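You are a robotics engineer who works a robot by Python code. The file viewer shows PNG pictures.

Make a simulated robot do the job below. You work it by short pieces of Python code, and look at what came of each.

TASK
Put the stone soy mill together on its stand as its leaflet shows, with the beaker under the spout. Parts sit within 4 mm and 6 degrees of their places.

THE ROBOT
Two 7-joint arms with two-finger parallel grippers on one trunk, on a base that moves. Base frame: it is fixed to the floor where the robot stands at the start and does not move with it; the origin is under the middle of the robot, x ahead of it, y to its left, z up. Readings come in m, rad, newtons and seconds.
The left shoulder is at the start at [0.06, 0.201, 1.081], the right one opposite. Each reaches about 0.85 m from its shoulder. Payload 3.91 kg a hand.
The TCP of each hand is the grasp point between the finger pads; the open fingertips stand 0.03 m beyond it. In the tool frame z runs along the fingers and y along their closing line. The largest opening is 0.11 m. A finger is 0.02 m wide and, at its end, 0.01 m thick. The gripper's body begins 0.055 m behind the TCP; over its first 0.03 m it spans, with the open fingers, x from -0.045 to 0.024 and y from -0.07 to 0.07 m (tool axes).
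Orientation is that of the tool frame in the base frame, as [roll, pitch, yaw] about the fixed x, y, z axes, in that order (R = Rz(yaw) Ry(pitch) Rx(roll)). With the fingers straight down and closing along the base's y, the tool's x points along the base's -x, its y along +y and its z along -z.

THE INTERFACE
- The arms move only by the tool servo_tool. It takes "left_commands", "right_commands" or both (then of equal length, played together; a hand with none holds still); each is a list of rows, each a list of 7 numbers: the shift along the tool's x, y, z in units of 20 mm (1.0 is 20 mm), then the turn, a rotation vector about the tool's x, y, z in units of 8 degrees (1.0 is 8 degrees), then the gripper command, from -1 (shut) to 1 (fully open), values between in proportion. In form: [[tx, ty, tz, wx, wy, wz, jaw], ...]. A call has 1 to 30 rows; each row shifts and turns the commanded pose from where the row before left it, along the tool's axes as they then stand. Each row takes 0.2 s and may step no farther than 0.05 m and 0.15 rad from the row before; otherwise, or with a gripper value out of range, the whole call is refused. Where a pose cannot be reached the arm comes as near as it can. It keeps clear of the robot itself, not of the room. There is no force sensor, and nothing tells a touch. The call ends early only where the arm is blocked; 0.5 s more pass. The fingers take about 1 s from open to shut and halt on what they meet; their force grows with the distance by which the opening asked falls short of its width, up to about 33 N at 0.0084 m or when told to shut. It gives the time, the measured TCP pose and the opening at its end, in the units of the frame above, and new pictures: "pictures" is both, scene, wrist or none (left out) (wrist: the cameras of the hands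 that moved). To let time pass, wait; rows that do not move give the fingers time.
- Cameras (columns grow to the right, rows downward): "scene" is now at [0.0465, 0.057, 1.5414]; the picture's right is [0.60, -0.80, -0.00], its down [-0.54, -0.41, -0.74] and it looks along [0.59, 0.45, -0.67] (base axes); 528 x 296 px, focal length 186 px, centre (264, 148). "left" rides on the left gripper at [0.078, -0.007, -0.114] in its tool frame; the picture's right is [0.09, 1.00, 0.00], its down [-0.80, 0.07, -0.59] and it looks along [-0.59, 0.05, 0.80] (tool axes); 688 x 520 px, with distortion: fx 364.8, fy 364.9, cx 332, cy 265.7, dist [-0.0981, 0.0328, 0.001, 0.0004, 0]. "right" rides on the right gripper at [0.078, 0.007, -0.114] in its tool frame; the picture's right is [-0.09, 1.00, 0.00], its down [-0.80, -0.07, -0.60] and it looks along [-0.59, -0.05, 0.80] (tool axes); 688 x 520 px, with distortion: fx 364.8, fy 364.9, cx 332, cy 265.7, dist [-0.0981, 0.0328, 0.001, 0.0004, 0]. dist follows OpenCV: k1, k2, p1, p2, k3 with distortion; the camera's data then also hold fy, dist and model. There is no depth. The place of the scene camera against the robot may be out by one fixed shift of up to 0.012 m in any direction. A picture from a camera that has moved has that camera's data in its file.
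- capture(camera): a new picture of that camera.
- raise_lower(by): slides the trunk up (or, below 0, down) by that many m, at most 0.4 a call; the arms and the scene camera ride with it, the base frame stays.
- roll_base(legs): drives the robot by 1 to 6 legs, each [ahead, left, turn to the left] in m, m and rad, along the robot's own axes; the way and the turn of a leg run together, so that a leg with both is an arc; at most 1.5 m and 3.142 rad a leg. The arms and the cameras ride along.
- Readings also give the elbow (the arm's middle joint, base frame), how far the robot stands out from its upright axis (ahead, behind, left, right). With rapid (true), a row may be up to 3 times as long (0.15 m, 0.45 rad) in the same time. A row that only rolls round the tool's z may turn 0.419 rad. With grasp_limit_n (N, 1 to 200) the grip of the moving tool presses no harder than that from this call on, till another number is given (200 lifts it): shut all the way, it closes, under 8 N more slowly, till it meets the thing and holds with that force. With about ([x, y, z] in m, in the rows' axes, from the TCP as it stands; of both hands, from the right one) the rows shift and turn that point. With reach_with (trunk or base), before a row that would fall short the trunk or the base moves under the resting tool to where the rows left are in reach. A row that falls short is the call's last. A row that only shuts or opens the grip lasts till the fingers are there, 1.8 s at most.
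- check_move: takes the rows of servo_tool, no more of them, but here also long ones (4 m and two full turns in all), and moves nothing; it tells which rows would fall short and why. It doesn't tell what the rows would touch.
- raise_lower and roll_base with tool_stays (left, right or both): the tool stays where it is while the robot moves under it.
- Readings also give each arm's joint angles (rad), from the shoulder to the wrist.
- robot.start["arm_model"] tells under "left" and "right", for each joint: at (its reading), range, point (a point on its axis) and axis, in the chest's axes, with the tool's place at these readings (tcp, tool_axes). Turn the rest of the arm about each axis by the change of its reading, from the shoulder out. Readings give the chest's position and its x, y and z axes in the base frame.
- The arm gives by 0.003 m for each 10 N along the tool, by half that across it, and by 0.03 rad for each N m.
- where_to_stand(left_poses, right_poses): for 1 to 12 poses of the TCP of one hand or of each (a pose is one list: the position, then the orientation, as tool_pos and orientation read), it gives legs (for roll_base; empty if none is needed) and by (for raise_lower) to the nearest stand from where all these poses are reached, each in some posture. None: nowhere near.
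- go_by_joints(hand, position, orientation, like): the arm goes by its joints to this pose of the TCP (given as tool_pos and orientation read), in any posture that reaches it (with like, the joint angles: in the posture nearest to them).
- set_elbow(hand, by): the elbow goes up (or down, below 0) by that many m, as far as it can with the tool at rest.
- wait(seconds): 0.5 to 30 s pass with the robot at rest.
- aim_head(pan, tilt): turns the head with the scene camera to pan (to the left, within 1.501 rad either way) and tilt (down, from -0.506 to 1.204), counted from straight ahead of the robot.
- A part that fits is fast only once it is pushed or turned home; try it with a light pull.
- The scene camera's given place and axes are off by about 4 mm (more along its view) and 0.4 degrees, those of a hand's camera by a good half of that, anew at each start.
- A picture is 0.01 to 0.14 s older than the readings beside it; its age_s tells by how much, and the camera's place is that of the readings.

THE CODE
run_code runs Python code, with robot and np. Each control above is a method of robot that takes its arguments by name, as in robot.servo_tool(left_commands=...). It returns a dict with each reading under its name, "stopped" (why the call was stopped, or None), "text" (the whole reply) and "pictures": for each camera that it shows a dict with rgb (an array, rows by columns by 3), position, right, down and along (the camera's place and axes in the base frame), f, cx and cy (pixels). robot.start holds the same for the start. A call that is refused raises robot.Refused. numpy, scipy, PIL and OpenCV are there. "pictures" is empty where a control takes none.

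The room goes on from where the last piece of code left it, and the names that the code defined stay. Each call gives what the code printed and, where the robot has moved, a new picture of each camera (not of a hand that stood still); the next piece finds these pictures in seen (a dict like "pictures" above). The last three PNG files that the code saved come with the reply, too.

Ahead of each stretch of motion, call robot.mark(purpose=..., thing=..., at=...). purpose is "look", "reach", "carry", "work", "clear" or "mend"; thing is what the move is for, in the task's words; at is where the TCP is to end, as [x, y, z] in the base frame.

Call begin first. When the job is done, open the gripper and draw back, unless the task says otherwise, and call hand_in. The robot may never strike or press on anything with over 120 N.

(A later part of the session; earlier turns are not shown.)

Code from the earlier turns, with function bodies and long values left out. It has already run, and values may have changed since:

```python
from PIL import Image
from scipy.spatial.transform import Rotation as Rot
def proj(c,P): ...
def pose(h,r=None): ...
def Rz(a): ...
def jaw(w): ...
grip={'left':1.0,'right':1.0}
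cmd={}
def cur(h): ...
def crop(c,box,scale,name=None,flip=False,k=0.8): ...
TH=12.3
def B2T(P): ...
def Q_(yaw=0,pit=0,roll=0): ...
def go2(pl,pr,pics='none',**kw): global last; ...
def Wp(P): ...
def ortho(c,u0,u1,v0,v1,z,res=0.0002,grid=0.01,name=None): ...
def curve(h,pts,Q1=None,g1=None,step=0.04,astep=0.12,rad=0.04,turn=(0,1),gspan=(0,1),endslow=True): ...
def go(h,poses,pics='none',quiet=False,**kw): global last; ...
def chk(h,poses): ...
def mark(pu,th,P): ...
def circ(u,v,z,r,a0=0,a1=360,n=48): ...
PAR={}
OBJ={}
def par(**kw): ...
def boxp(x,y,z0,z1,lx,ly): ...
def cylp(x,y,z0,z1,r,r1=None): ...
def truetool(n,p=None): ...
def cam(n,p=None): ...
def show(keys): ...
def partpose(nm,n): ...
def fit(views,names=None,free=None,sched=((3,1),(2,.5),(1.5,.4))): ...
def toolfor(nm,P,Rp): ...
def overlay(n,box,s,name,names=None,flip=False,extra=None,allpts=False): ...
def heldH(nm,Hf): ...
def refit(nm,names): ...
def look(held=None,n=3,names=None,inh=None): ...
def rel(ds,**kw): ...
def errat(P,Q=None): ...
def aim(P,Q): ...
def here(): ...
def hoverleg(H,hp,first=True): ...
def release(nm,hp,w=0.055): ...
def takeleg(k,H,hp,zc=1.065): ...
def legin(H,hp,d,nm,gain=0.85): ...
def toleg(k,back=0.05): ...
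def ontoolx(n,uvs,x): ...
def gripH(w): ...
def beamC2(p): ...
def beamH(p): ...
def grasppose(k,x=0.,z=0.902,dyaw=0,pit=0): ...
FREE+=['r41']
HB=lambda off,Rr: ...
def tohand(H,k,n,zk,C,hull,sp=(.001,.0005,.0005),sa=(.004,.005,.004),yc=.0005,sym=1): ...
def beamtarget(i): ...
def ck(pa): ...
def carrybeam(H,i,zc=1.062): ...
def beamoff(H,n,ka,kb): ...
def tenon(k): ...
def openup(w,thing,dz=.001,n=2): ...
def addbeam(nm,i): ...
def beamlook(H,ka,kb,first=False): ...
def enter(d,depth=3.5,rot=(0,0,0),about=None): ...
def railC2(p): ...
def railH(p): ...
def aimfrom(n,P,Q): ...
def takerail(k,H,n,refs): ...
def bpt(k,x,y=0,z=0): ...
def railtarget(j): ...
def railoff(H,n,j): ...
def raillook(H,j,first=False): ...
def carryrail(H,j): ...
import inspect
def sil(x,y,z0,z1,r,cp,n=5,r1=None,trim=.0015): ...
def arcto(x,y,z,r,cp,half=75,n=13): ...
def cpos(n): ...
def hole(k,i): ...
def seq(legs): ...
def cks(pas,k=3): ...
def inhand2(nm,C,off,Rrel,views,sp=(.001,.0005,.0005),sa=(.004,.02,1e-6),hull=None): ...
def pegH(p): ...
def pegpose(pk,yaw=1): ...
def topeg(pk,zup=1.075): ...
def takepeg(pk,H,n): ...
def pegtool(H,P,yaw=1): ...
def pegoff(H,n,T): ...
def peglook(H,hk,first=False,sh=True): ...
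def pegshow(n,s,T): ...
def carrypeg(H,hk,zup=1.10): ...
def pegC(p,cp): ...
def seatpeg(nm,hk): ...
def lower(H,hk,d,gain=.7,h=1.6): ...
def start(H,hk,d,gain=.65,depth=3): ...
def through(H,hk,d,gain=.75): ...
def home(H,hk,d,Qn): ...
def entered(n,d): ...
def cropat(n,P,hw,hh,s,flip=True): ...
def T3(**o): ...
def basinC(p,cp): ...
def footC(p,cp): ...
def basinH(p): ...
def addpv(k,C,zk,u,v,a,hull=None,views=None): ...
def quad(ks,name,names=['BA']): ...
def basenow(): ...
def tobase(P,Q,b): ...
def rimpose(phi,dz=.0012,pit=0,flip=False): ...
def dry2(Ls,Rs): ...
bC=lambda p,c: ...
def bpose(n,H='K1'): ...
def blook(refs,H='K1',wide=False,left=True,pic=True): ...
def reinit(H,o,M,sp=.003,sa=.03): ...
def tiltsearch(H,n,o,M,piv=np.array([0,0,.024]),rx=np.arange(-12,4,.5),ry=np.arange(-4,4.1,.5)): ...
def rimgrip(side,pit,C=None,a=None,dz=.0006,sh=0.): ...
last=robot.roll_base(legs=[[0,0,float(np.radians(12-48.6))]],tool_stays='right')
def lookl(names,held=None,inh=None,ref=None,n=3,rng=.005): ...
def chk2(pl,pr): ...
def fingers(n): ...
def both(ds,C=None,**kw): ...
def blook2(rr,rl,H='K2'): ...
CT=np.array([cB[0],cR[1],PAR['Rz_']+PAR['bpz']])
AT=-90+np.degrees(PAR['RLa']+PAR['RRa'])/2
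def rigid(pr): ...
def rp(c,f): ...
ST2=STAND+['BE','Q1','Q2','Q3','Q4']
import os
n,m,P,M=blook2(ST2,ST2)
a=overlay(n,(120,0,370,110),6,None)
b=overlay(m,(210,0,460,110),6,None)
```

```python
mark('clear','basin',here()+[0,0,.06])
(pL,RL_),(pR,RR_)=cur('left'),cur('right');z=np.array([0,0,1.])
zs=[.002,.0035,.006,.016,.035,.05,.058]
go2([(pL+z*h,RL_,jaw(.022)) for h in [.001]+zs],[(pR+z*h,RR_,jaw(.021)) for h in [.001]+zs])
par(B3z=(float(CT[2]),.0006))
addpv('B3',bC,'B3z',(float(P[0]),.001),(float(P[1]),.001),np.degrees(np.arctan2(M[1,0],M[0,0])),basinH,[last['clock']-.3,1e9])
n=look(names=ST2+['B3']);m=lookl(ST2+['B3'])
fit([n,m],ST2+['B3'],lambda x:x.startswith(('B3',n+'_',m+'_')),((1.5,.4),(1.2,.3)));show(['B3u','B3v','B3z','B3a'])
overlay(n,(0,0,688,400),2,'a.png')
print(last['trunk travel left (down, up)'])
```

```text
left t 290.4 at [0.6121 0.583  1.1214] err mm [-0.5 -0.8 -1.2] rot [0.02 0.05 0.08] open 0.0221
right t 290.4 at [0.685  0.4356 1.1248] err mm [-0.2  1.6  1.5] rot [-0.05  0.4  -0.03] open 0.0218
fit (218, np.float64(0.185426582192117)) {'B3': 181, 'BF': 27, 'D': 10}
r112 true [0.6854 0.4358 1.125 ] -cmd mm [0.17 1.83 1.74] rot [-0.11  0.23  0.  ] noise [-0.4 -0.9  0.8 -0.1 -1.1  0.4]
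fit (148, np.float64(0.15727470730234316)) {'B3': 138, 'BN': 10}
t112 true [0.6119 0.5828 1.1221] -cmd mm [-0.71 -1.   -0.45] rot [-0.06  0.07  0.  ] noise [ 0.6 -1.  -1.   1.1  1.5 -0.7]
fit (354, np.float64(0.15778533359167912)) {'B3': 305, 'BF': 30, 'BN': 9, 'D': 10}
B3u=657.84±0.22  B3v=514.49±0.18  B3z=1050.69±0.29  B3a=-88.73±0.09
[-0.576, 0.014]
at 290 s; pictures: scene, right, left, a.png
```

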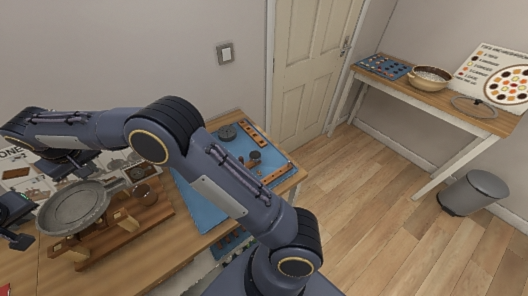

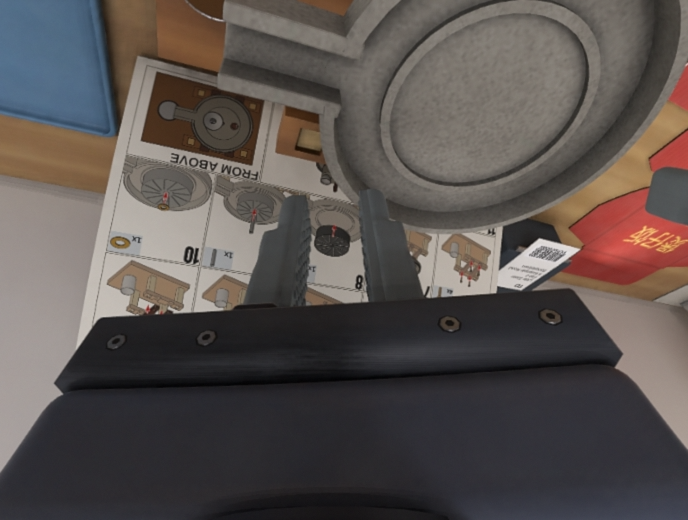

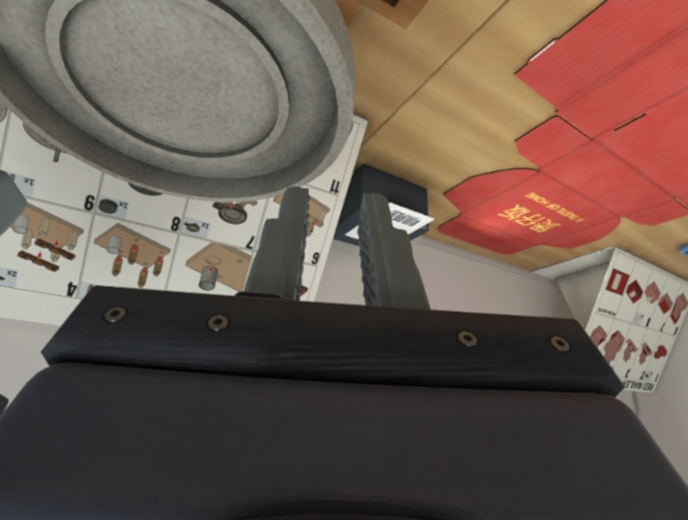

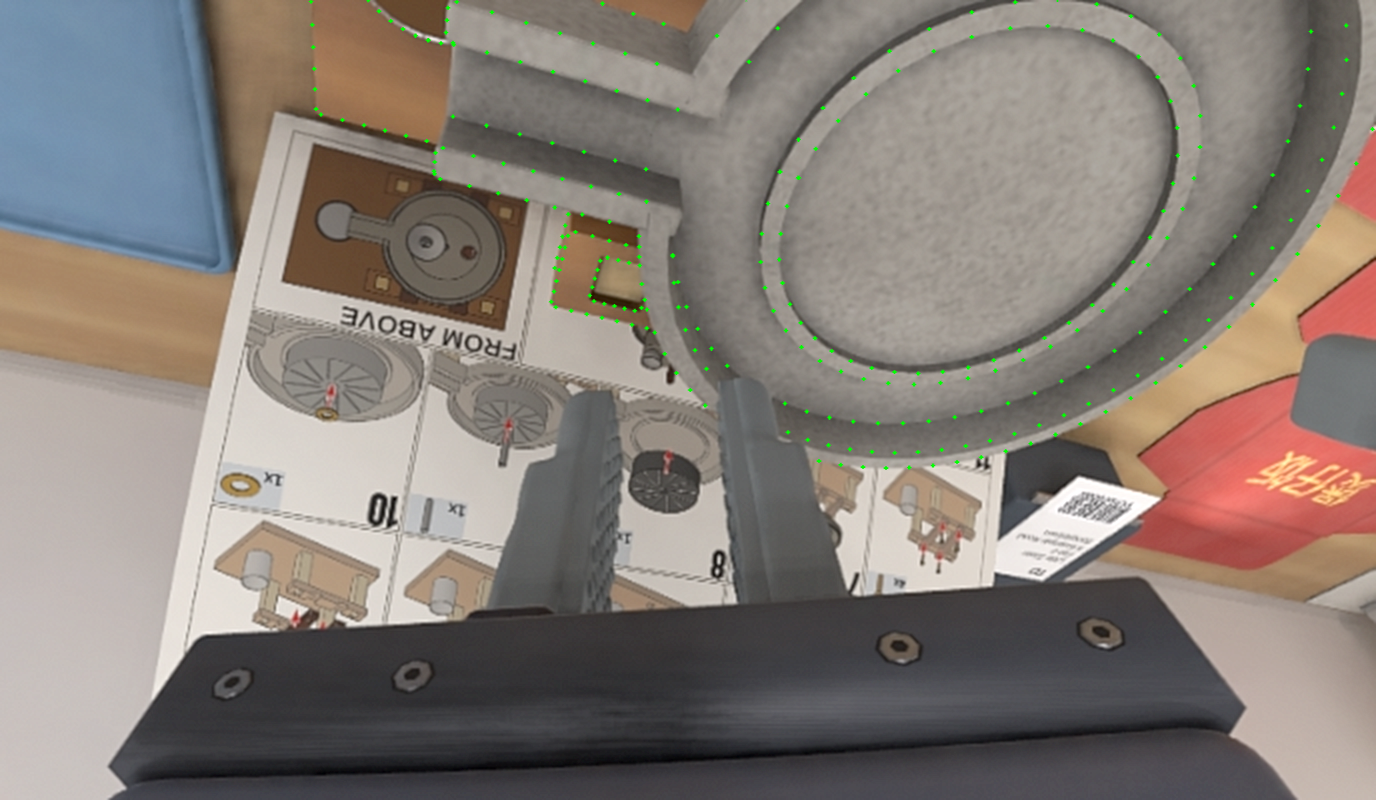

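```python
a=ortho(cam('r105'),PAR['BDu']-.056,PAR['BDu']+.056,PAR['BDv']-.056,PAR['BDv']+.056,.899,.00016,grid=0)
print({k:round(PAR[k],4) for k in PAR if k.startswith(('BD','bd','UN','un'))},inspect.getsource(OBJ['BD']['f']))
ims=[]
for v in('r108','r110'):
    ims.append(np.clip((crop(cam(v),(100,165,220,245),7,None,flip=True)/255.)**.9*280,0,255).astype(np.uint8))
Image.fromarray(np.vstack(ims)).save('b.png');Image.fromarray(a).save('a.png')
```

```text
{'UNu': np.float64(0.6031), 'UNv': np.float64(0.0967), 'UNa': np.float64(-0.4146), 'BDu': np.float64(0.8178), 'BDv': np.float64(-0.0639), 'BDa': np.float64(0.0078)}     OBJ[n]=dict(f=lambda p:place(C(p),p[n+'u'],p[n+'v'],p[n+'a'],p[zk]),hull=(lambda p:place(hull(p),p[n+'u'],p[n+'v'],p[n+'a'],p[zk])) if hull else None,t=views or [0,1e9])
at 290 s; pictures: b.png, a.png
```

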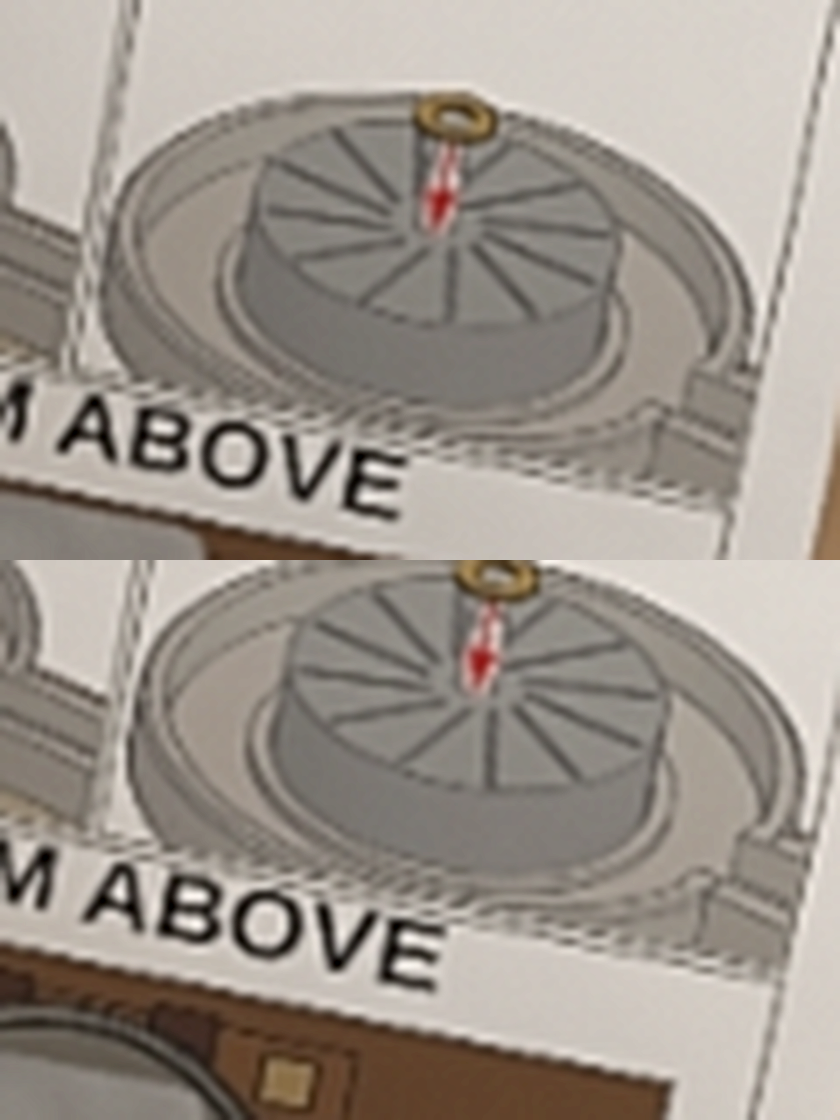

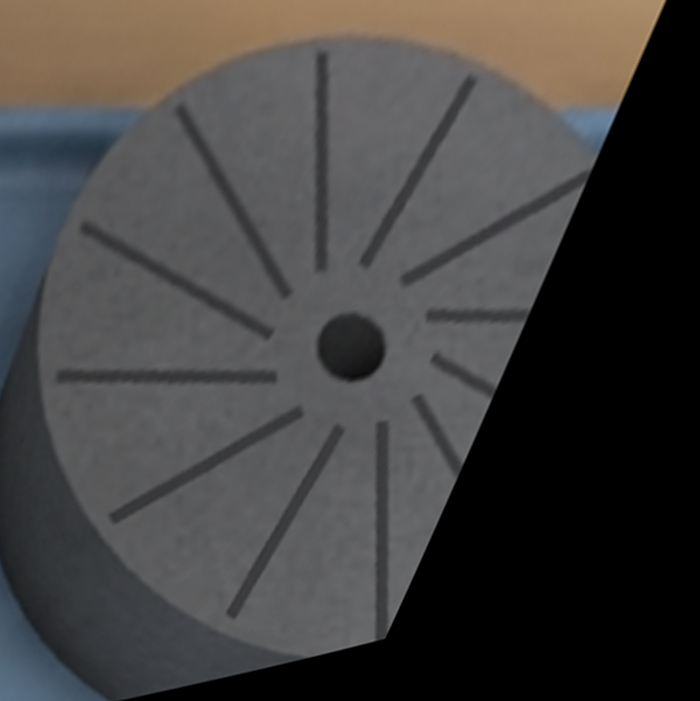

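```python
mark('reach','bed stone',[PAR['BDu'],PAR['BDv'],.9045])
last=robot.roll_base(legs=[[0,0,float(np.radians(47-basenow()[2]))]],tool_stays='both');cmd.clear()
print(last['stopped'],basenow(),B2T(np.array(last['right_tool_pos'])),B2T(np.array(last['left_tool_pos'])),last['left_joint angles'],last['right_joint angles'])
cmd['right']=pose('right');cmd['left']=pose('left')
Q=Q_(0,0);g=np.array([PAR['BDu'],PAR['BDv'],.9045])-B2T(Q@[0,.0005,0]);p0=here()
pr=curve('right',[[.76,.10,1.09],[g[0],g[1],1.02],g+[0,0,.047]],Q,1.,rad=[.1,.05],step=.04,astep=.1,turn=(.1,.8),gspan=(.1,.7))
pl=curve('left',[[.46,.68,1.165]],Q_(-40,60),1.,step=.02,astep=.1,gspan=(.3,1))
print(len(pl),len(pr),chk2(pl,pr))
```

```text
None (np.float64(0.08287654848628077), np.float64(0.26134377304807005), np.float64(47.05842757555328)) [0.6847 0.4385 1.124 ] [0.6116 0.5841 1.1211] [-0.993, 1.098, -0.667, 1.026, 0.236, 0.773, 0.115] [-0.241, 0.391, -0.403, 1.557, -0.361, 0.857, 0.426]
14 16 True
at 296 s; pictures: scene
```

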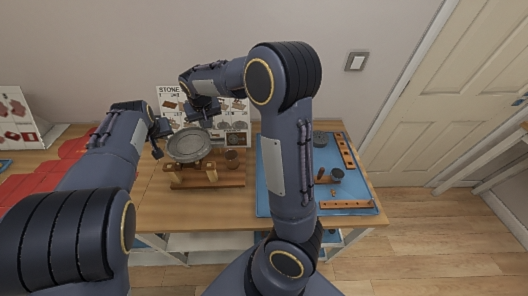

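```python
go2(pl,pr);print(last['left_joint angles'],last['right_joint angles'])
n=look(names=['BD','RK','RK1','RK2','RK3','RK4','UN','HO','FN']);FREE.append(n)
ST3=ST2+['B3']
s=lookl(ST3);overlay(n,(0,0,688,400),2,'a.png');overlay(s,(160,0,520,300),4,'b.png',flip=True)
```

```text
left t 300.3 at [0.4591 0.6806 1.1662] err mm [-0.9  0.6  1.2] rot [0.12 0.21 0.2 ] open 0.1101
right t 300.3 at [ 0.8167 -0.0653  0.9498] err mm [-1.1 -0.9 -1.7] rot [0.03 0.11 0.05] open 0.1101
[0.103, 0.728, 0.38, 1.319, 0.506, 1.011, -1.609] [1.005, 0.838, -0.49, 0.833, 0.279, 1.196, -0.52]
fit (148, np.float64(0.13905396615809948)) {'BD': 89, 'RK': 59}
r113 true [ 0.8165 -0.0657  0.9502] -cmd mm [-1.37 -1.32 -1.27] rot [-0.07  0.13 -0.07] noise [ 0.5 -0.5 -0.8  0.1 -0.6 -0.6]
fit (475, np.float64(0.2425471332196714)) {'B3': 225, 'BF': 49, 'BN': 94, 'D': 10, 'Q3': 8, 'RL': 29, 'RR': 12, 'S2': 15, 'S3': 33}
t113 true [0.4594 0.6817 1.1661] -cmd mm [-0.6   1.68  1.06] rot [0.17 0.31 0.23] noise [-0.2  0.6 -0.1  0.7  1.2  0.4]
at 300 s; pictures: scene, right, left, a.png, b.png
```

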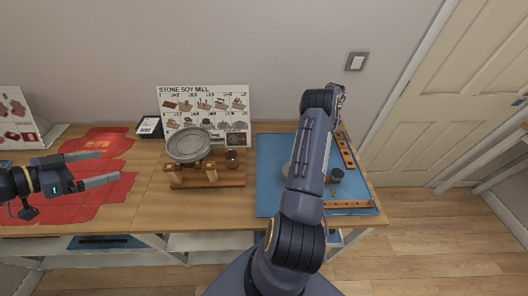

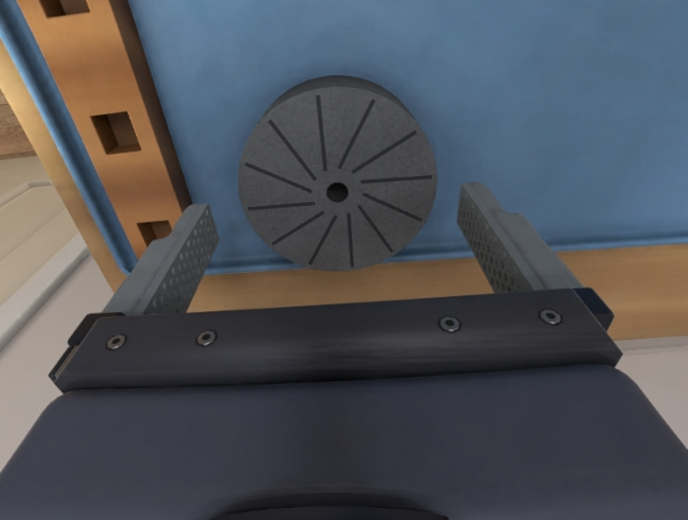

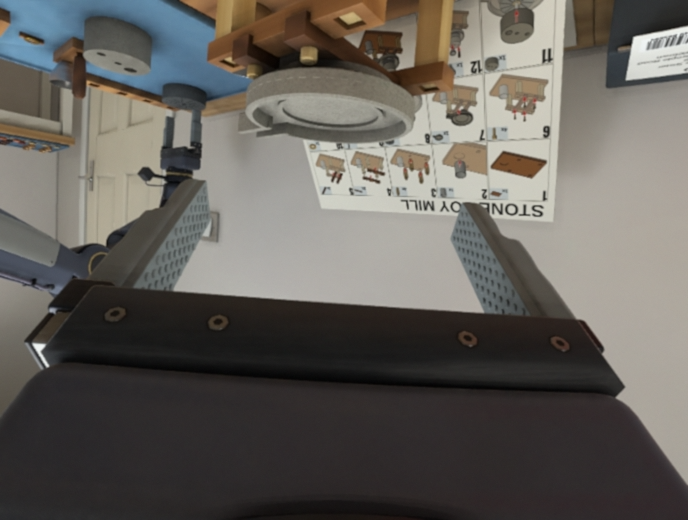

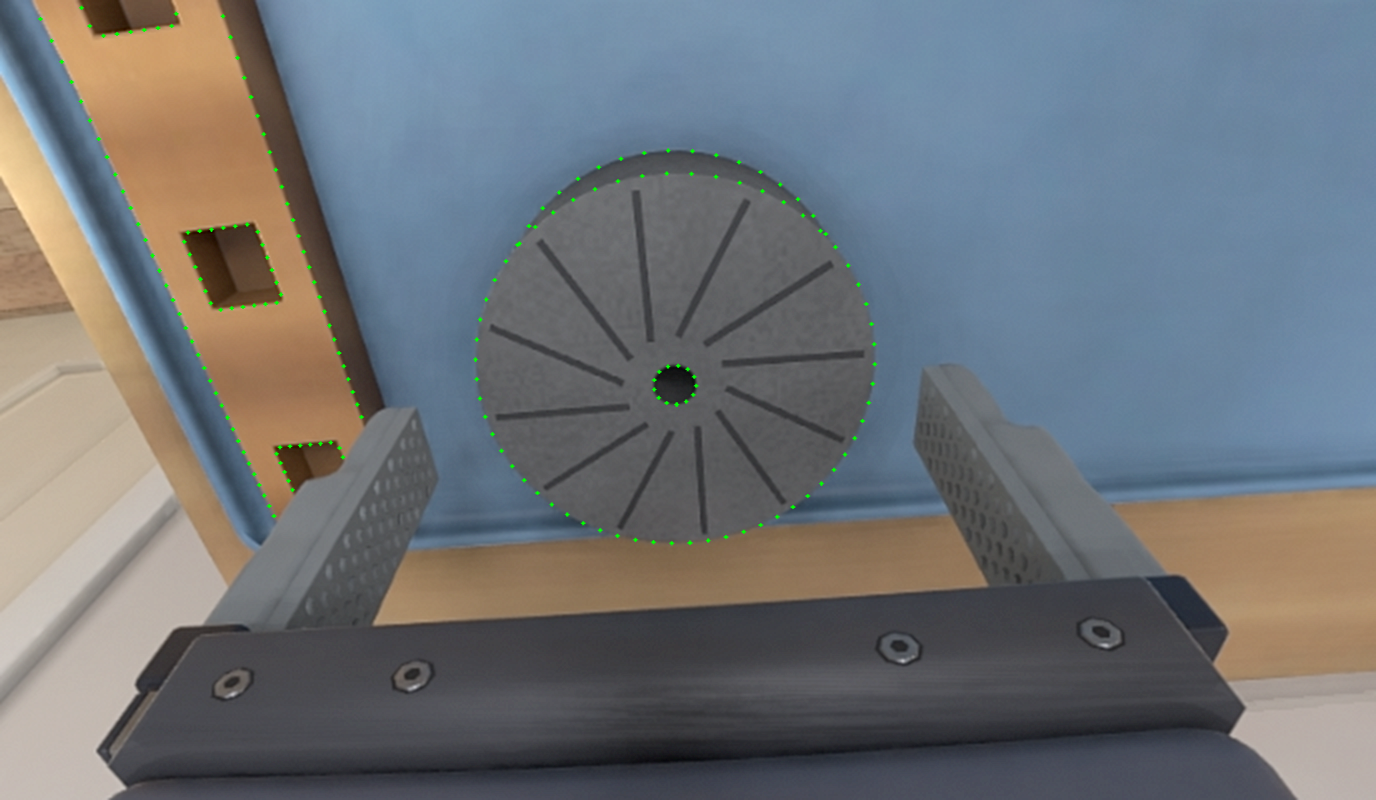

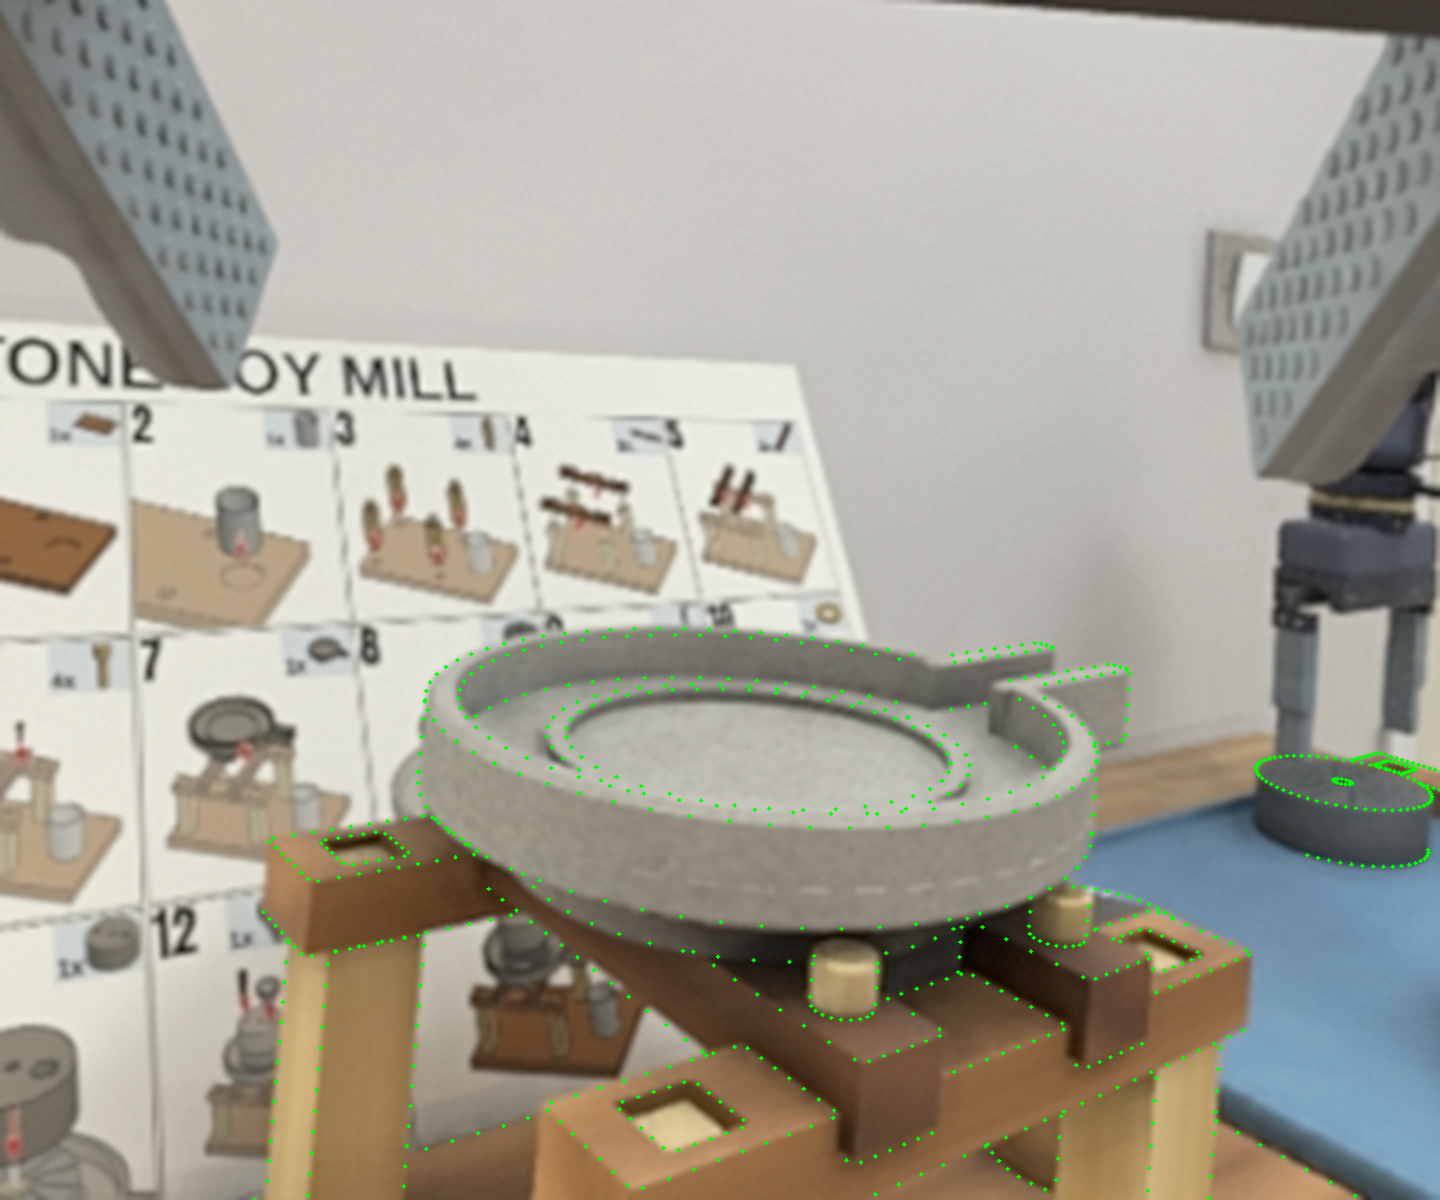

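```python
C_=OBJ['BD']['f'](PAR);print([(c[:,2].mean().round(4),np.linalg.norm(c[0,:2]-[PAR['BDu'],PAR['BDv']]).round(4)) for c in C_])
par(edz=(float(C_[0][:,2].mean()),.0005),edR=(.0499,.0004),edr=(.0052,.0003),edH=(.032,.001))
def bedC(p,cp):
    out=[circ(0,0,0,p['edR'],n=49),circ(0,0,0,p['edr'],n=17),circ(0,0,-p['edH'],p['edR'],n=49)]+sil(0,0,-p['edH'],0,p['edR'],cp,7)
    return out
def bedH(p): return [cylp(0,0,-p['edH'],0,p['edR'])]
RKS=['RK','RK1','RK2','RK3','RK4']
g=np.array([PAR['BDu'],PAR['BDv'],.9045])-B2T(Q@[0,.0005,0]);gc,Qc=aimfrom(n,g,Q)
pa=curve('right',[gc+[0,0,.03],gc],Qc,step=0.015,rad=.008);go('right',pa+[(pa[-1][0],Qc,-1)])
OBJ['BD']['t'][1]=last['clock']-.6
n=look([boxp(0,0,-.01,.04,.1,.1)],names=RKS);FREE.append(n)
t,R=truetool(n);off=R.T@(Wp([PAR['BDu'],PAR['BDv'],PAR['edz']])-t);print(off*1000);off[1]=.0005
inhand2('E1',bedC,off,R.T@Rz(TH),[n],sp=(.001,.001,.0005),sa=(.005,.005,1e-6),hull=bedH)
fit([n],['E1'],lambda x:x.startswith('E1'),((3,1),(1.5,.4),(1.2,.3)));show([x for x in PAR if x.startswith('E1')]);overlay(n,(0,0,688,400),2,'a.png')
```

```text
[(np.float64(0.8993), np.float64(0.0498)), (np.float64(0.8993), np.float64(0.0053)), (np.float64(0.8679), np.float64(0.0498))]
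right t 303.5 at [ 0.8186 -0.0652  0.9046] err mm [-0.6 -2.1 -1.2] rot [ 0.03  0.07 -0.01] open 0.0997
fit (48, np.float64(0.046046554313141835)) {'RK': 48}
r114 true [ 0.8191 -0.0647  0.9051] -cmd mm [-0.07 -1.61 -0.65] rot [ 0.02  0.04 -0.01] noise [ 0.  -0.1  0.1 -0.2 -0.3 -0.2]
[1.3088 0.7832 5.83  ]
fit (70, np.float64(0.25593626631250943)) {'E1': 70}
E1p0=0.84±0.06  E1r0=-0.28±3.13  E1p1=0.38±0.07  E1r1=-0.24±2.51  E1p2=5.69±0.17  E1r2=0.00±0.00
at 304 s; pictures: scene, right, a.png
```

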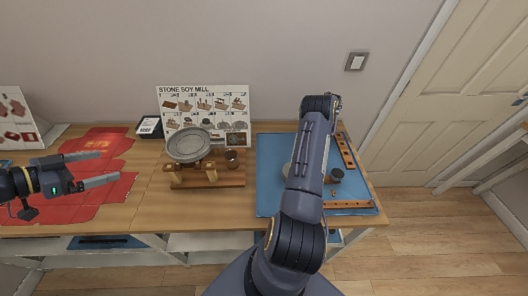

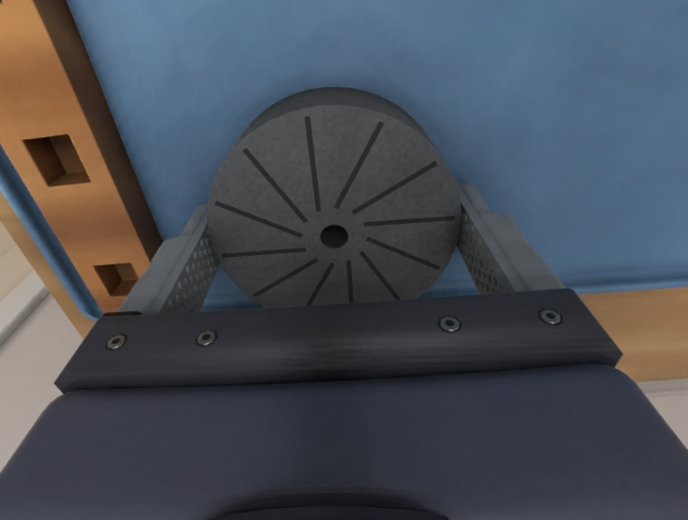

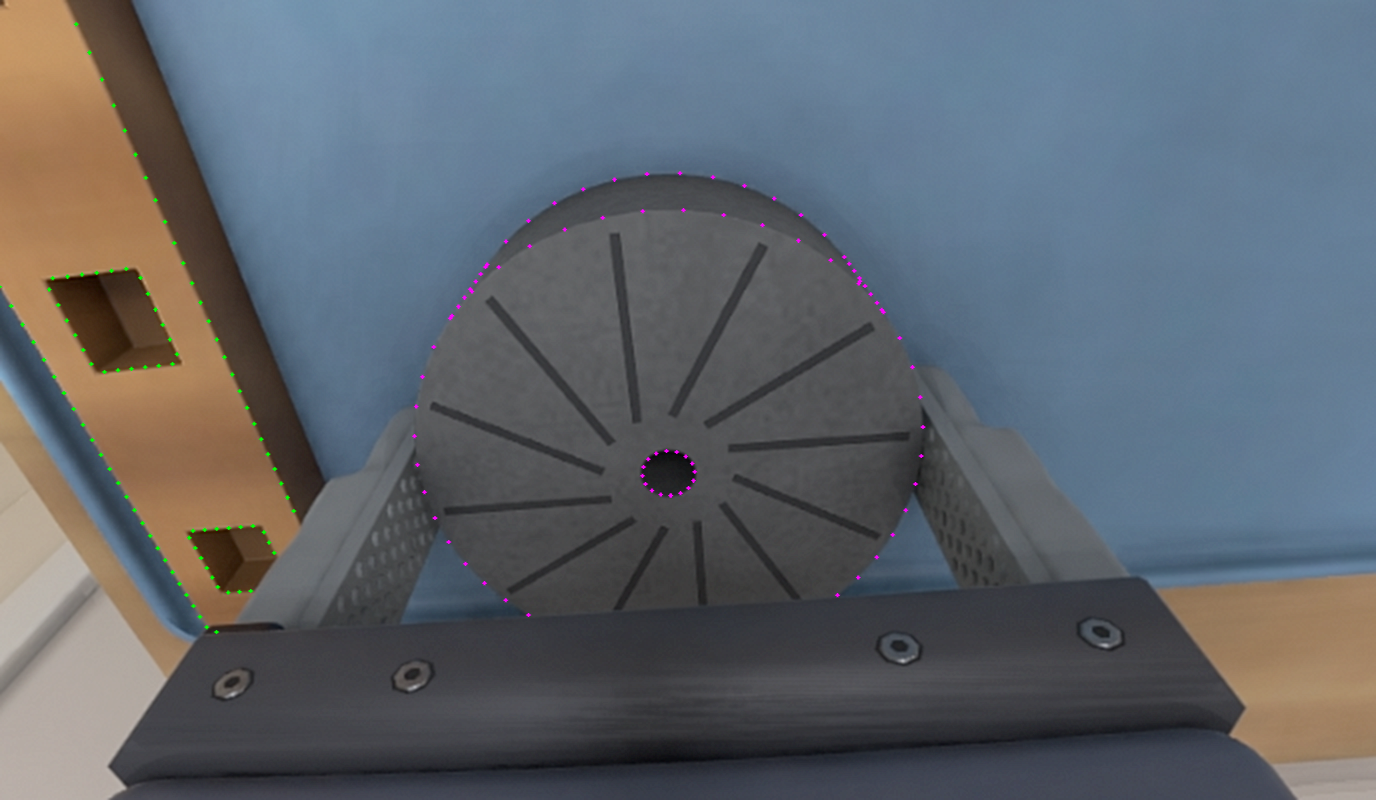

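```python
def mill(z=0.): return np.array([PAR['B3u'],PAR['B3v'],PAR['B3z']+z])
def carry(H,P,Rp,zup,thing,first=.02,via=None,**kw):
    t,R=aim(*toolfor(H,P,Rp));p0=here();keep=cmd['right']
    pa=curve('right',[p0+[0,0,first]],None,step=.01,endslow=False);cmd['right']=pa[-1][:2]
    a=dict(rad=[.1,.06,.012],astep=.1,step=.036);a.update(kw)
    pa+=curve('right',[[p0[0],p0[1],zup-.03],via or [t[0],t[1]-.22,zup],[t[0],t[1],zup],t],R,**a);cmd['right']=keep
    mark('carry',thing,t);print(len(pa))
    if not chk('right',pa): raise Exception('reach')
    go('right',pa);print(last['right_joint angles'])
def mlook(H,hull,T,tip,first=False,extra=(),box=(200,40,470,310),lz=.02,lw=70):
    n=look(heldH(H,hull(PAR)),names=ST3,inh=H);s=lookl(ST3,inh=H,ref=n,rng=.002)
    fit([n,s],[H]+ST3,lambda k:k.startswith((n+'_',s+'_')) or (first and k[:2]==H) or k in extra,((2,.6),(1.5,.4),(1.2,.3)))
    P,M=partpose(H,n);d=(P+M@np.array(tip)-T)*1000;print('off',d.round(2),'lean',np.degrees(M[:2,2]).round(2),'yaw',np.degrees(np.arctan2(M[1,0],M[0,0])).round(2))
    c=proj(cam(s),Wp(T+[0,0,lz])[None])[0].round().astype(int);h=box[3]-box[1];sc=810/h
    a=overlay(n,box,sc,None);b=overlay(s,(c[0]-lw,c[1]-lw,c[0]+lw,c[1]+lw),810/(2*lw),None,flip=True);Image.fromarray(np.hstack([a[:810],b[:810]])).save('a.png')
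    return n,s,d
TB=mill(-PAR['baf'])
carry('E1',TB+[0,0,PAR['edH']+.0075],Rz(1.2),1.108,'bed stone')
n,s,d=mlook('E1',bedH,TB,[0,0,-PAR['edH']],True,lw=90);show([x for x in PAR if x.startswith('E1')])
```

```text
25
right t 309.7 at [0.6584 0.5101 1.0854] err mm [-1.  -2.6  2.3] rot [ 0.12  0.29 -0.01] open 0.0997
[-0.215, 0.717, -0.374, 1.169, -0.105, 1.265, 0.763]
fit (183, np.float64(0.3254017701626027)) {'B3': 119, 'BE': 24, 'BN': 33, 'D': 7}
r115 true [0.6587 0.5115 1.0867] -cmd mm [-0.6  -1.15  3.57] rot [-0.01  0.12 -0.04] noise [-0.7 -0.9  0.6 -1.  -0.8  0.6]
fit (411, np.float64(0.2504843253940846)) {'B3': 166, 'BF': 46, 'BN': 95, 'D': 10, 'Q3': 8, 'RL': 27, 'RR': 11, 'S2': 15, 'S3': 33}
t115 true [0.4582 0.6825 1.1653] -cmd mm [-1.82  2.52  0.25] rot [0.12 0.26 0.29] noise [ 0.1  0.3 -0.   1.9  1.9 -1.2]
fit (675, np.float64(0.2328901426508322)) {'B3': 249, 'BE': 21, 'BF': 48, 'BN': 122, 'D': 13, 'E1': 131, 'Q3': 8, 'RL': 24, 'RR': 11, 'S2': 15, 'S3': 33}
off [-0.12 -2.64 11.33] lean [0.5  0.01] yaw 1.24
E1p0=0.74±0.06  E1r0=-0.26±2.68  E1p1=0.32±0.07  E1r1=0.56±2.11  E1p2=5.98±0.13  E1r2=-0.00±0.00
at 310 s; pictures: scene, right, a.png
```

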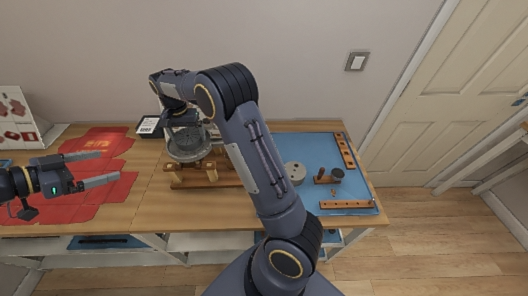

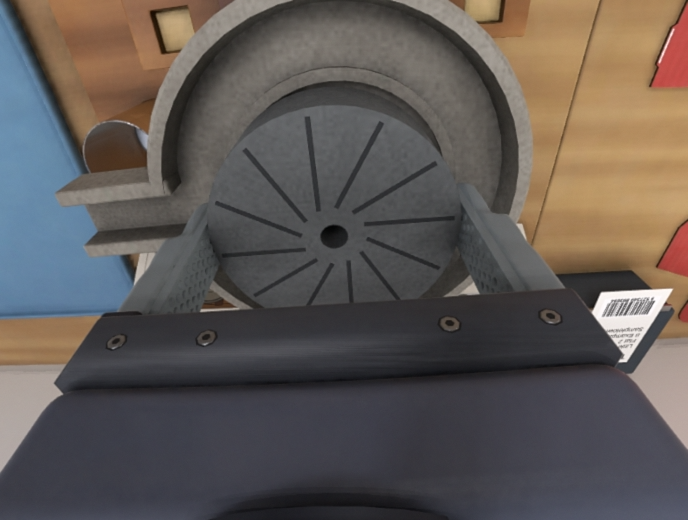

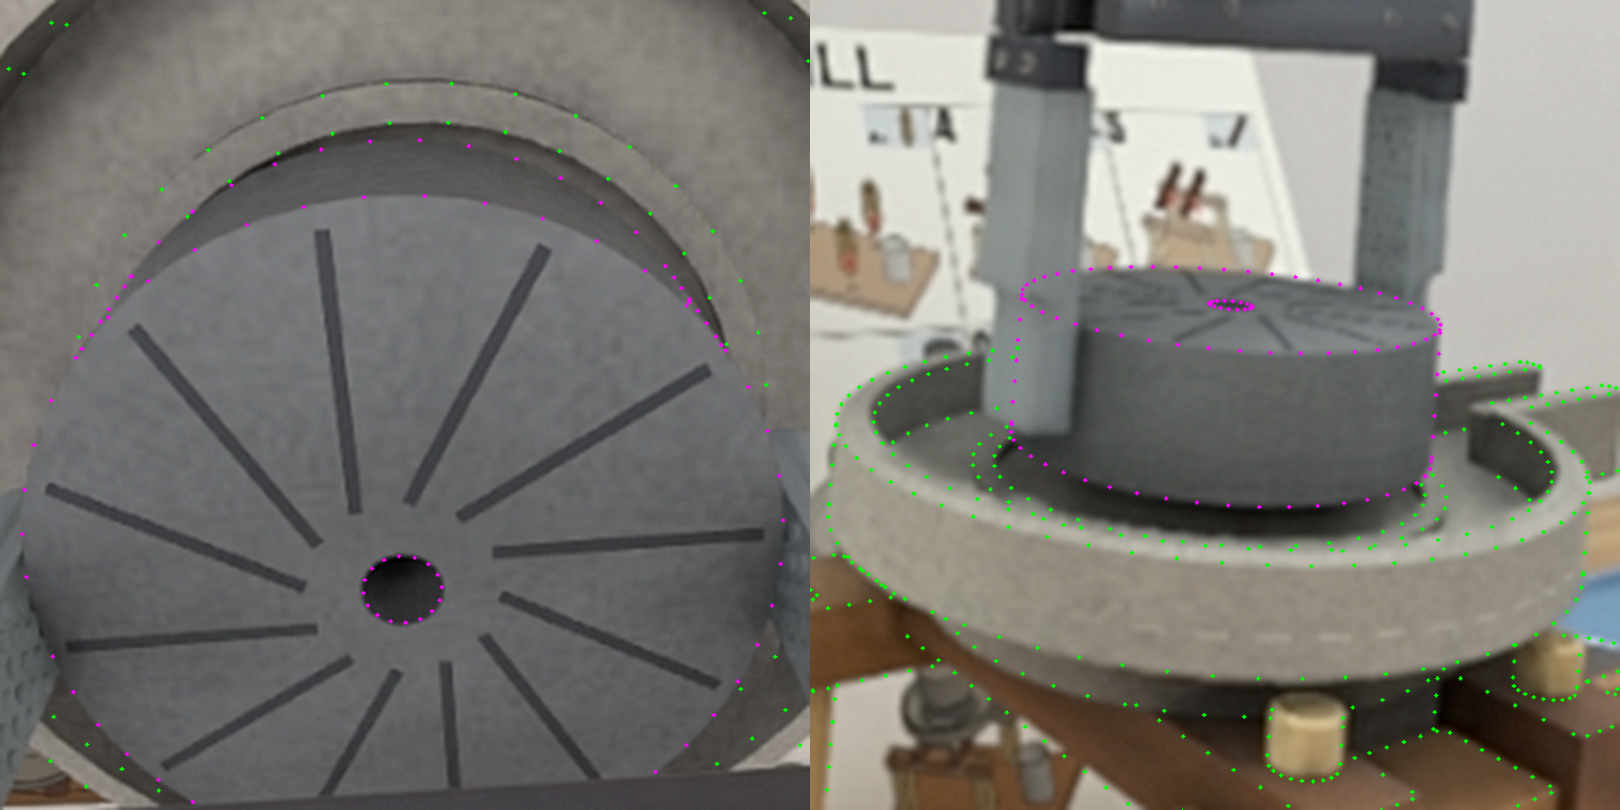

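```python
FREE[:]=['r113','r114','r115']
def fix(d,z,rot=(0,0,0),about=None,gain=.85,zs=(.5,1)):
    p,R=cur('right');M=Rot.from_rotvec(Wp(np.radians(rot))).as_matrix()
    if about is not None: a=Wp(about);p=M@(p-a)+a
    return go('right',[(p+Wp(np.array([-gain*d[0],-gain*d[1],-z*f])/1000),M@R,grip['right']) for f in zs])
fix(d,5.6,rot=(0,-.4,0),about=TB+[0,0,.011],zs=(.3,.7,1))
n,s,d=mlook('E1',bedH,TB,[0,0,-PAR['edH']],lw=90);FREE.append(n)
```

```text
right t 310.7 at [0.6585 0.5123 1.0782] err mm [-0.6 -2.7  0.7] rot [0.02 0.11 0.05] open 0.0997
fit (178, np.float64(0.3165103372963525)) {'B3': 117, 'BE': 24, 'BN': 30, 'D': 7}
r116 true [0.6591 0.5137 1.0796] -cmd mm [-0.06 -1.23  2.04] rot [-0.09  0.1  -0.09] noise [-0.2 -0.8  0.2 -0.6 -1.4  0.6]
fit (400, np.float64(0.2517605545960456)) {'B3': 158, 'BF': 44, 'BN': 94, 'D': 10, 'Q3': 8, 'RL': 27, 'RR': 11, 'S2': 15, 'S3': 33}
t116 true [0.4582 0.6825 1.1653] -cmd mm [-1.77  2.51  0.26] rot [0.11 0.25 0.28] noise [ 0.1  0.3 -0.   1.8  1.9 -1.4]
fit (667, np.float64(0.2451406977789024)) {'B3': 246, 'BE': 22, 'BF': 47, 'BN': 118, 'D': 14, 'E1': 129, 'Q3': 8, 'RL': 24, 'RR': 11, 'S2': 15, 'S3': 33}
off [ 0.55 -0.52  4.16] lean [0.07 0.09] yaw 1.21
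at 311 s; pictures: scene, right, a.png
```

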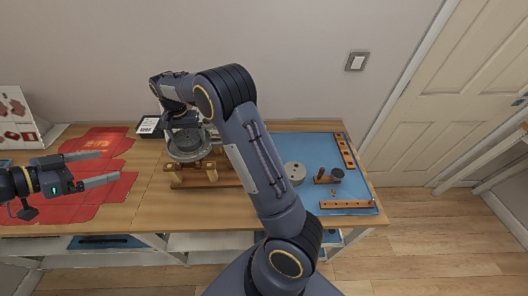

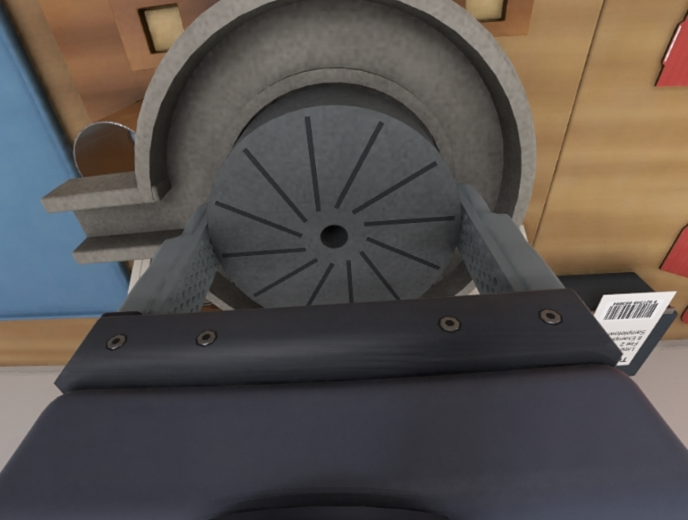

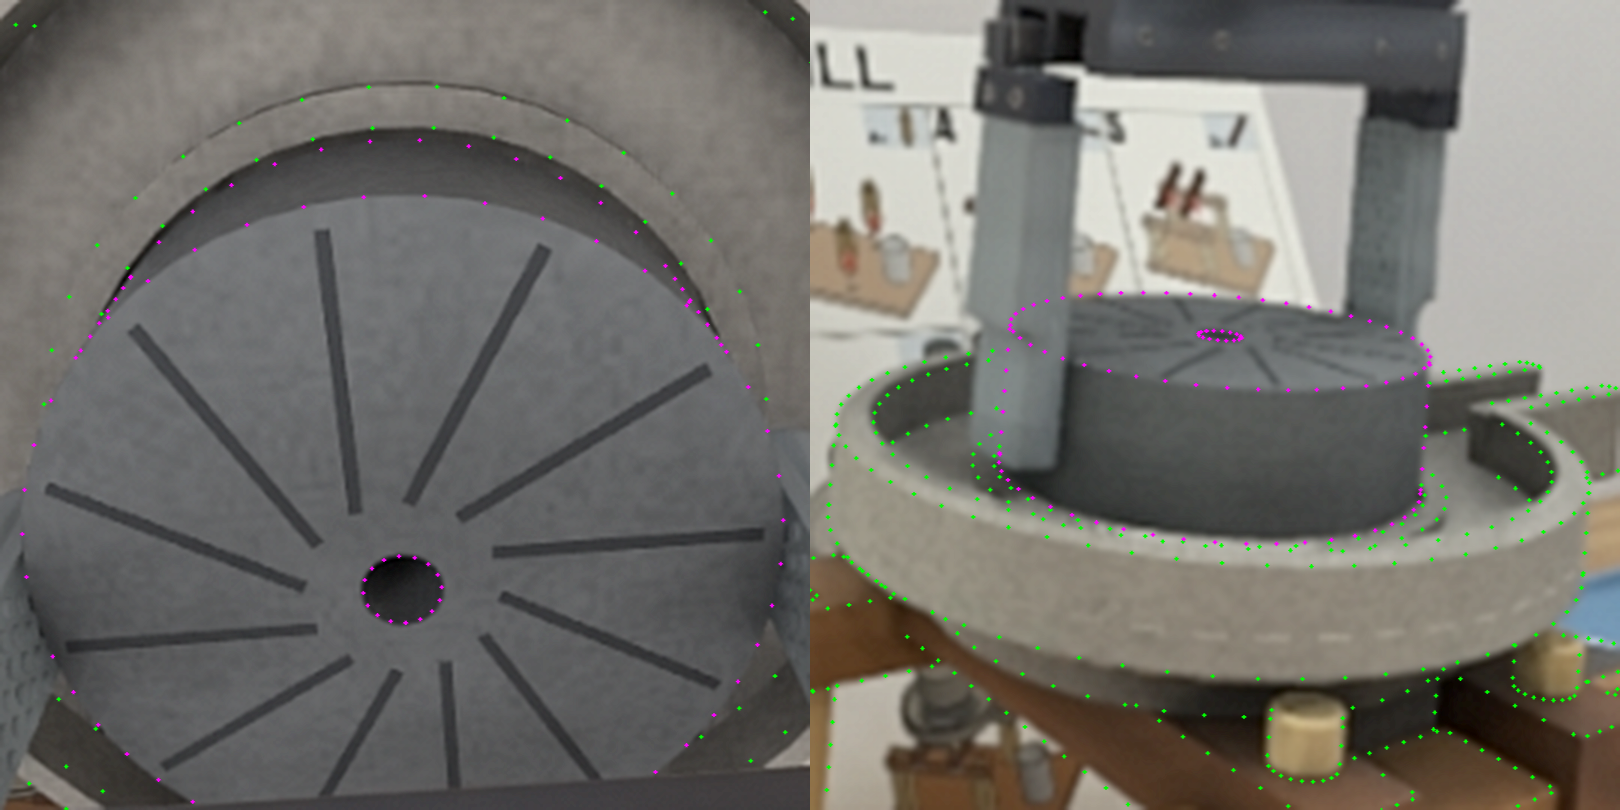

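```python
rel([[-.4,.4,-.3],[-.4,.4,-2],[-.4,.4,-4.5],[-.4,.4,-6.5]])
n,s,d=mlook('E1',bedH,TB,[0,0,-PAR['edH']],True,lw=90)
```

```text
right t 311.6 at [0.6572 0.5136 1.0751] err mm [-1.6 -1.7  4.1] rot [0.02 0.06 0.05] open 0.0997
fit (173, np.float64(0.3182588642051643)) {'B3': 112, 'BE': 22, 'BN': 31, 'D': 8}
r117 true [0.6581 0.5133 1.0756] -cmd mm [-0.68 -1.98  4.54] rot [-0.03 -0.03 -0.07] noise [-0.   0.4  1.  -0.4 -0.7  0.8]
fit (392, np.float64(0.24023969196721645)) {'B3': 147, 'BF': 45, 'BN': 95, 'D': 10, 'Q3': 8, 'RL': 27, 'RR': 11, 'S2': 15, 'S3': 34}
t117 true [0.4579 0.6823 1.1656] -cmd mm [-2.14  2.34  0.59] rot [0.13 0.24 0.29] noise [ 0.2  0.4 -0.   1.8  2.  -1.2]
fit (611, np.float64(0.22051747425707213)) {'B3': 231, 'BE': 21, 'BF': 44, 'BN': 117, 'D': 9, 'E1': 102, 'Q3': 8, 'RL': 21, 'RR': 11, 'S2': 15, 'S3': 32}
off [-0.38 -0.84  0.06] lean [-0.06  0.03] yaw 1.21
at 312 s; pictures: scene, right, a.png
```

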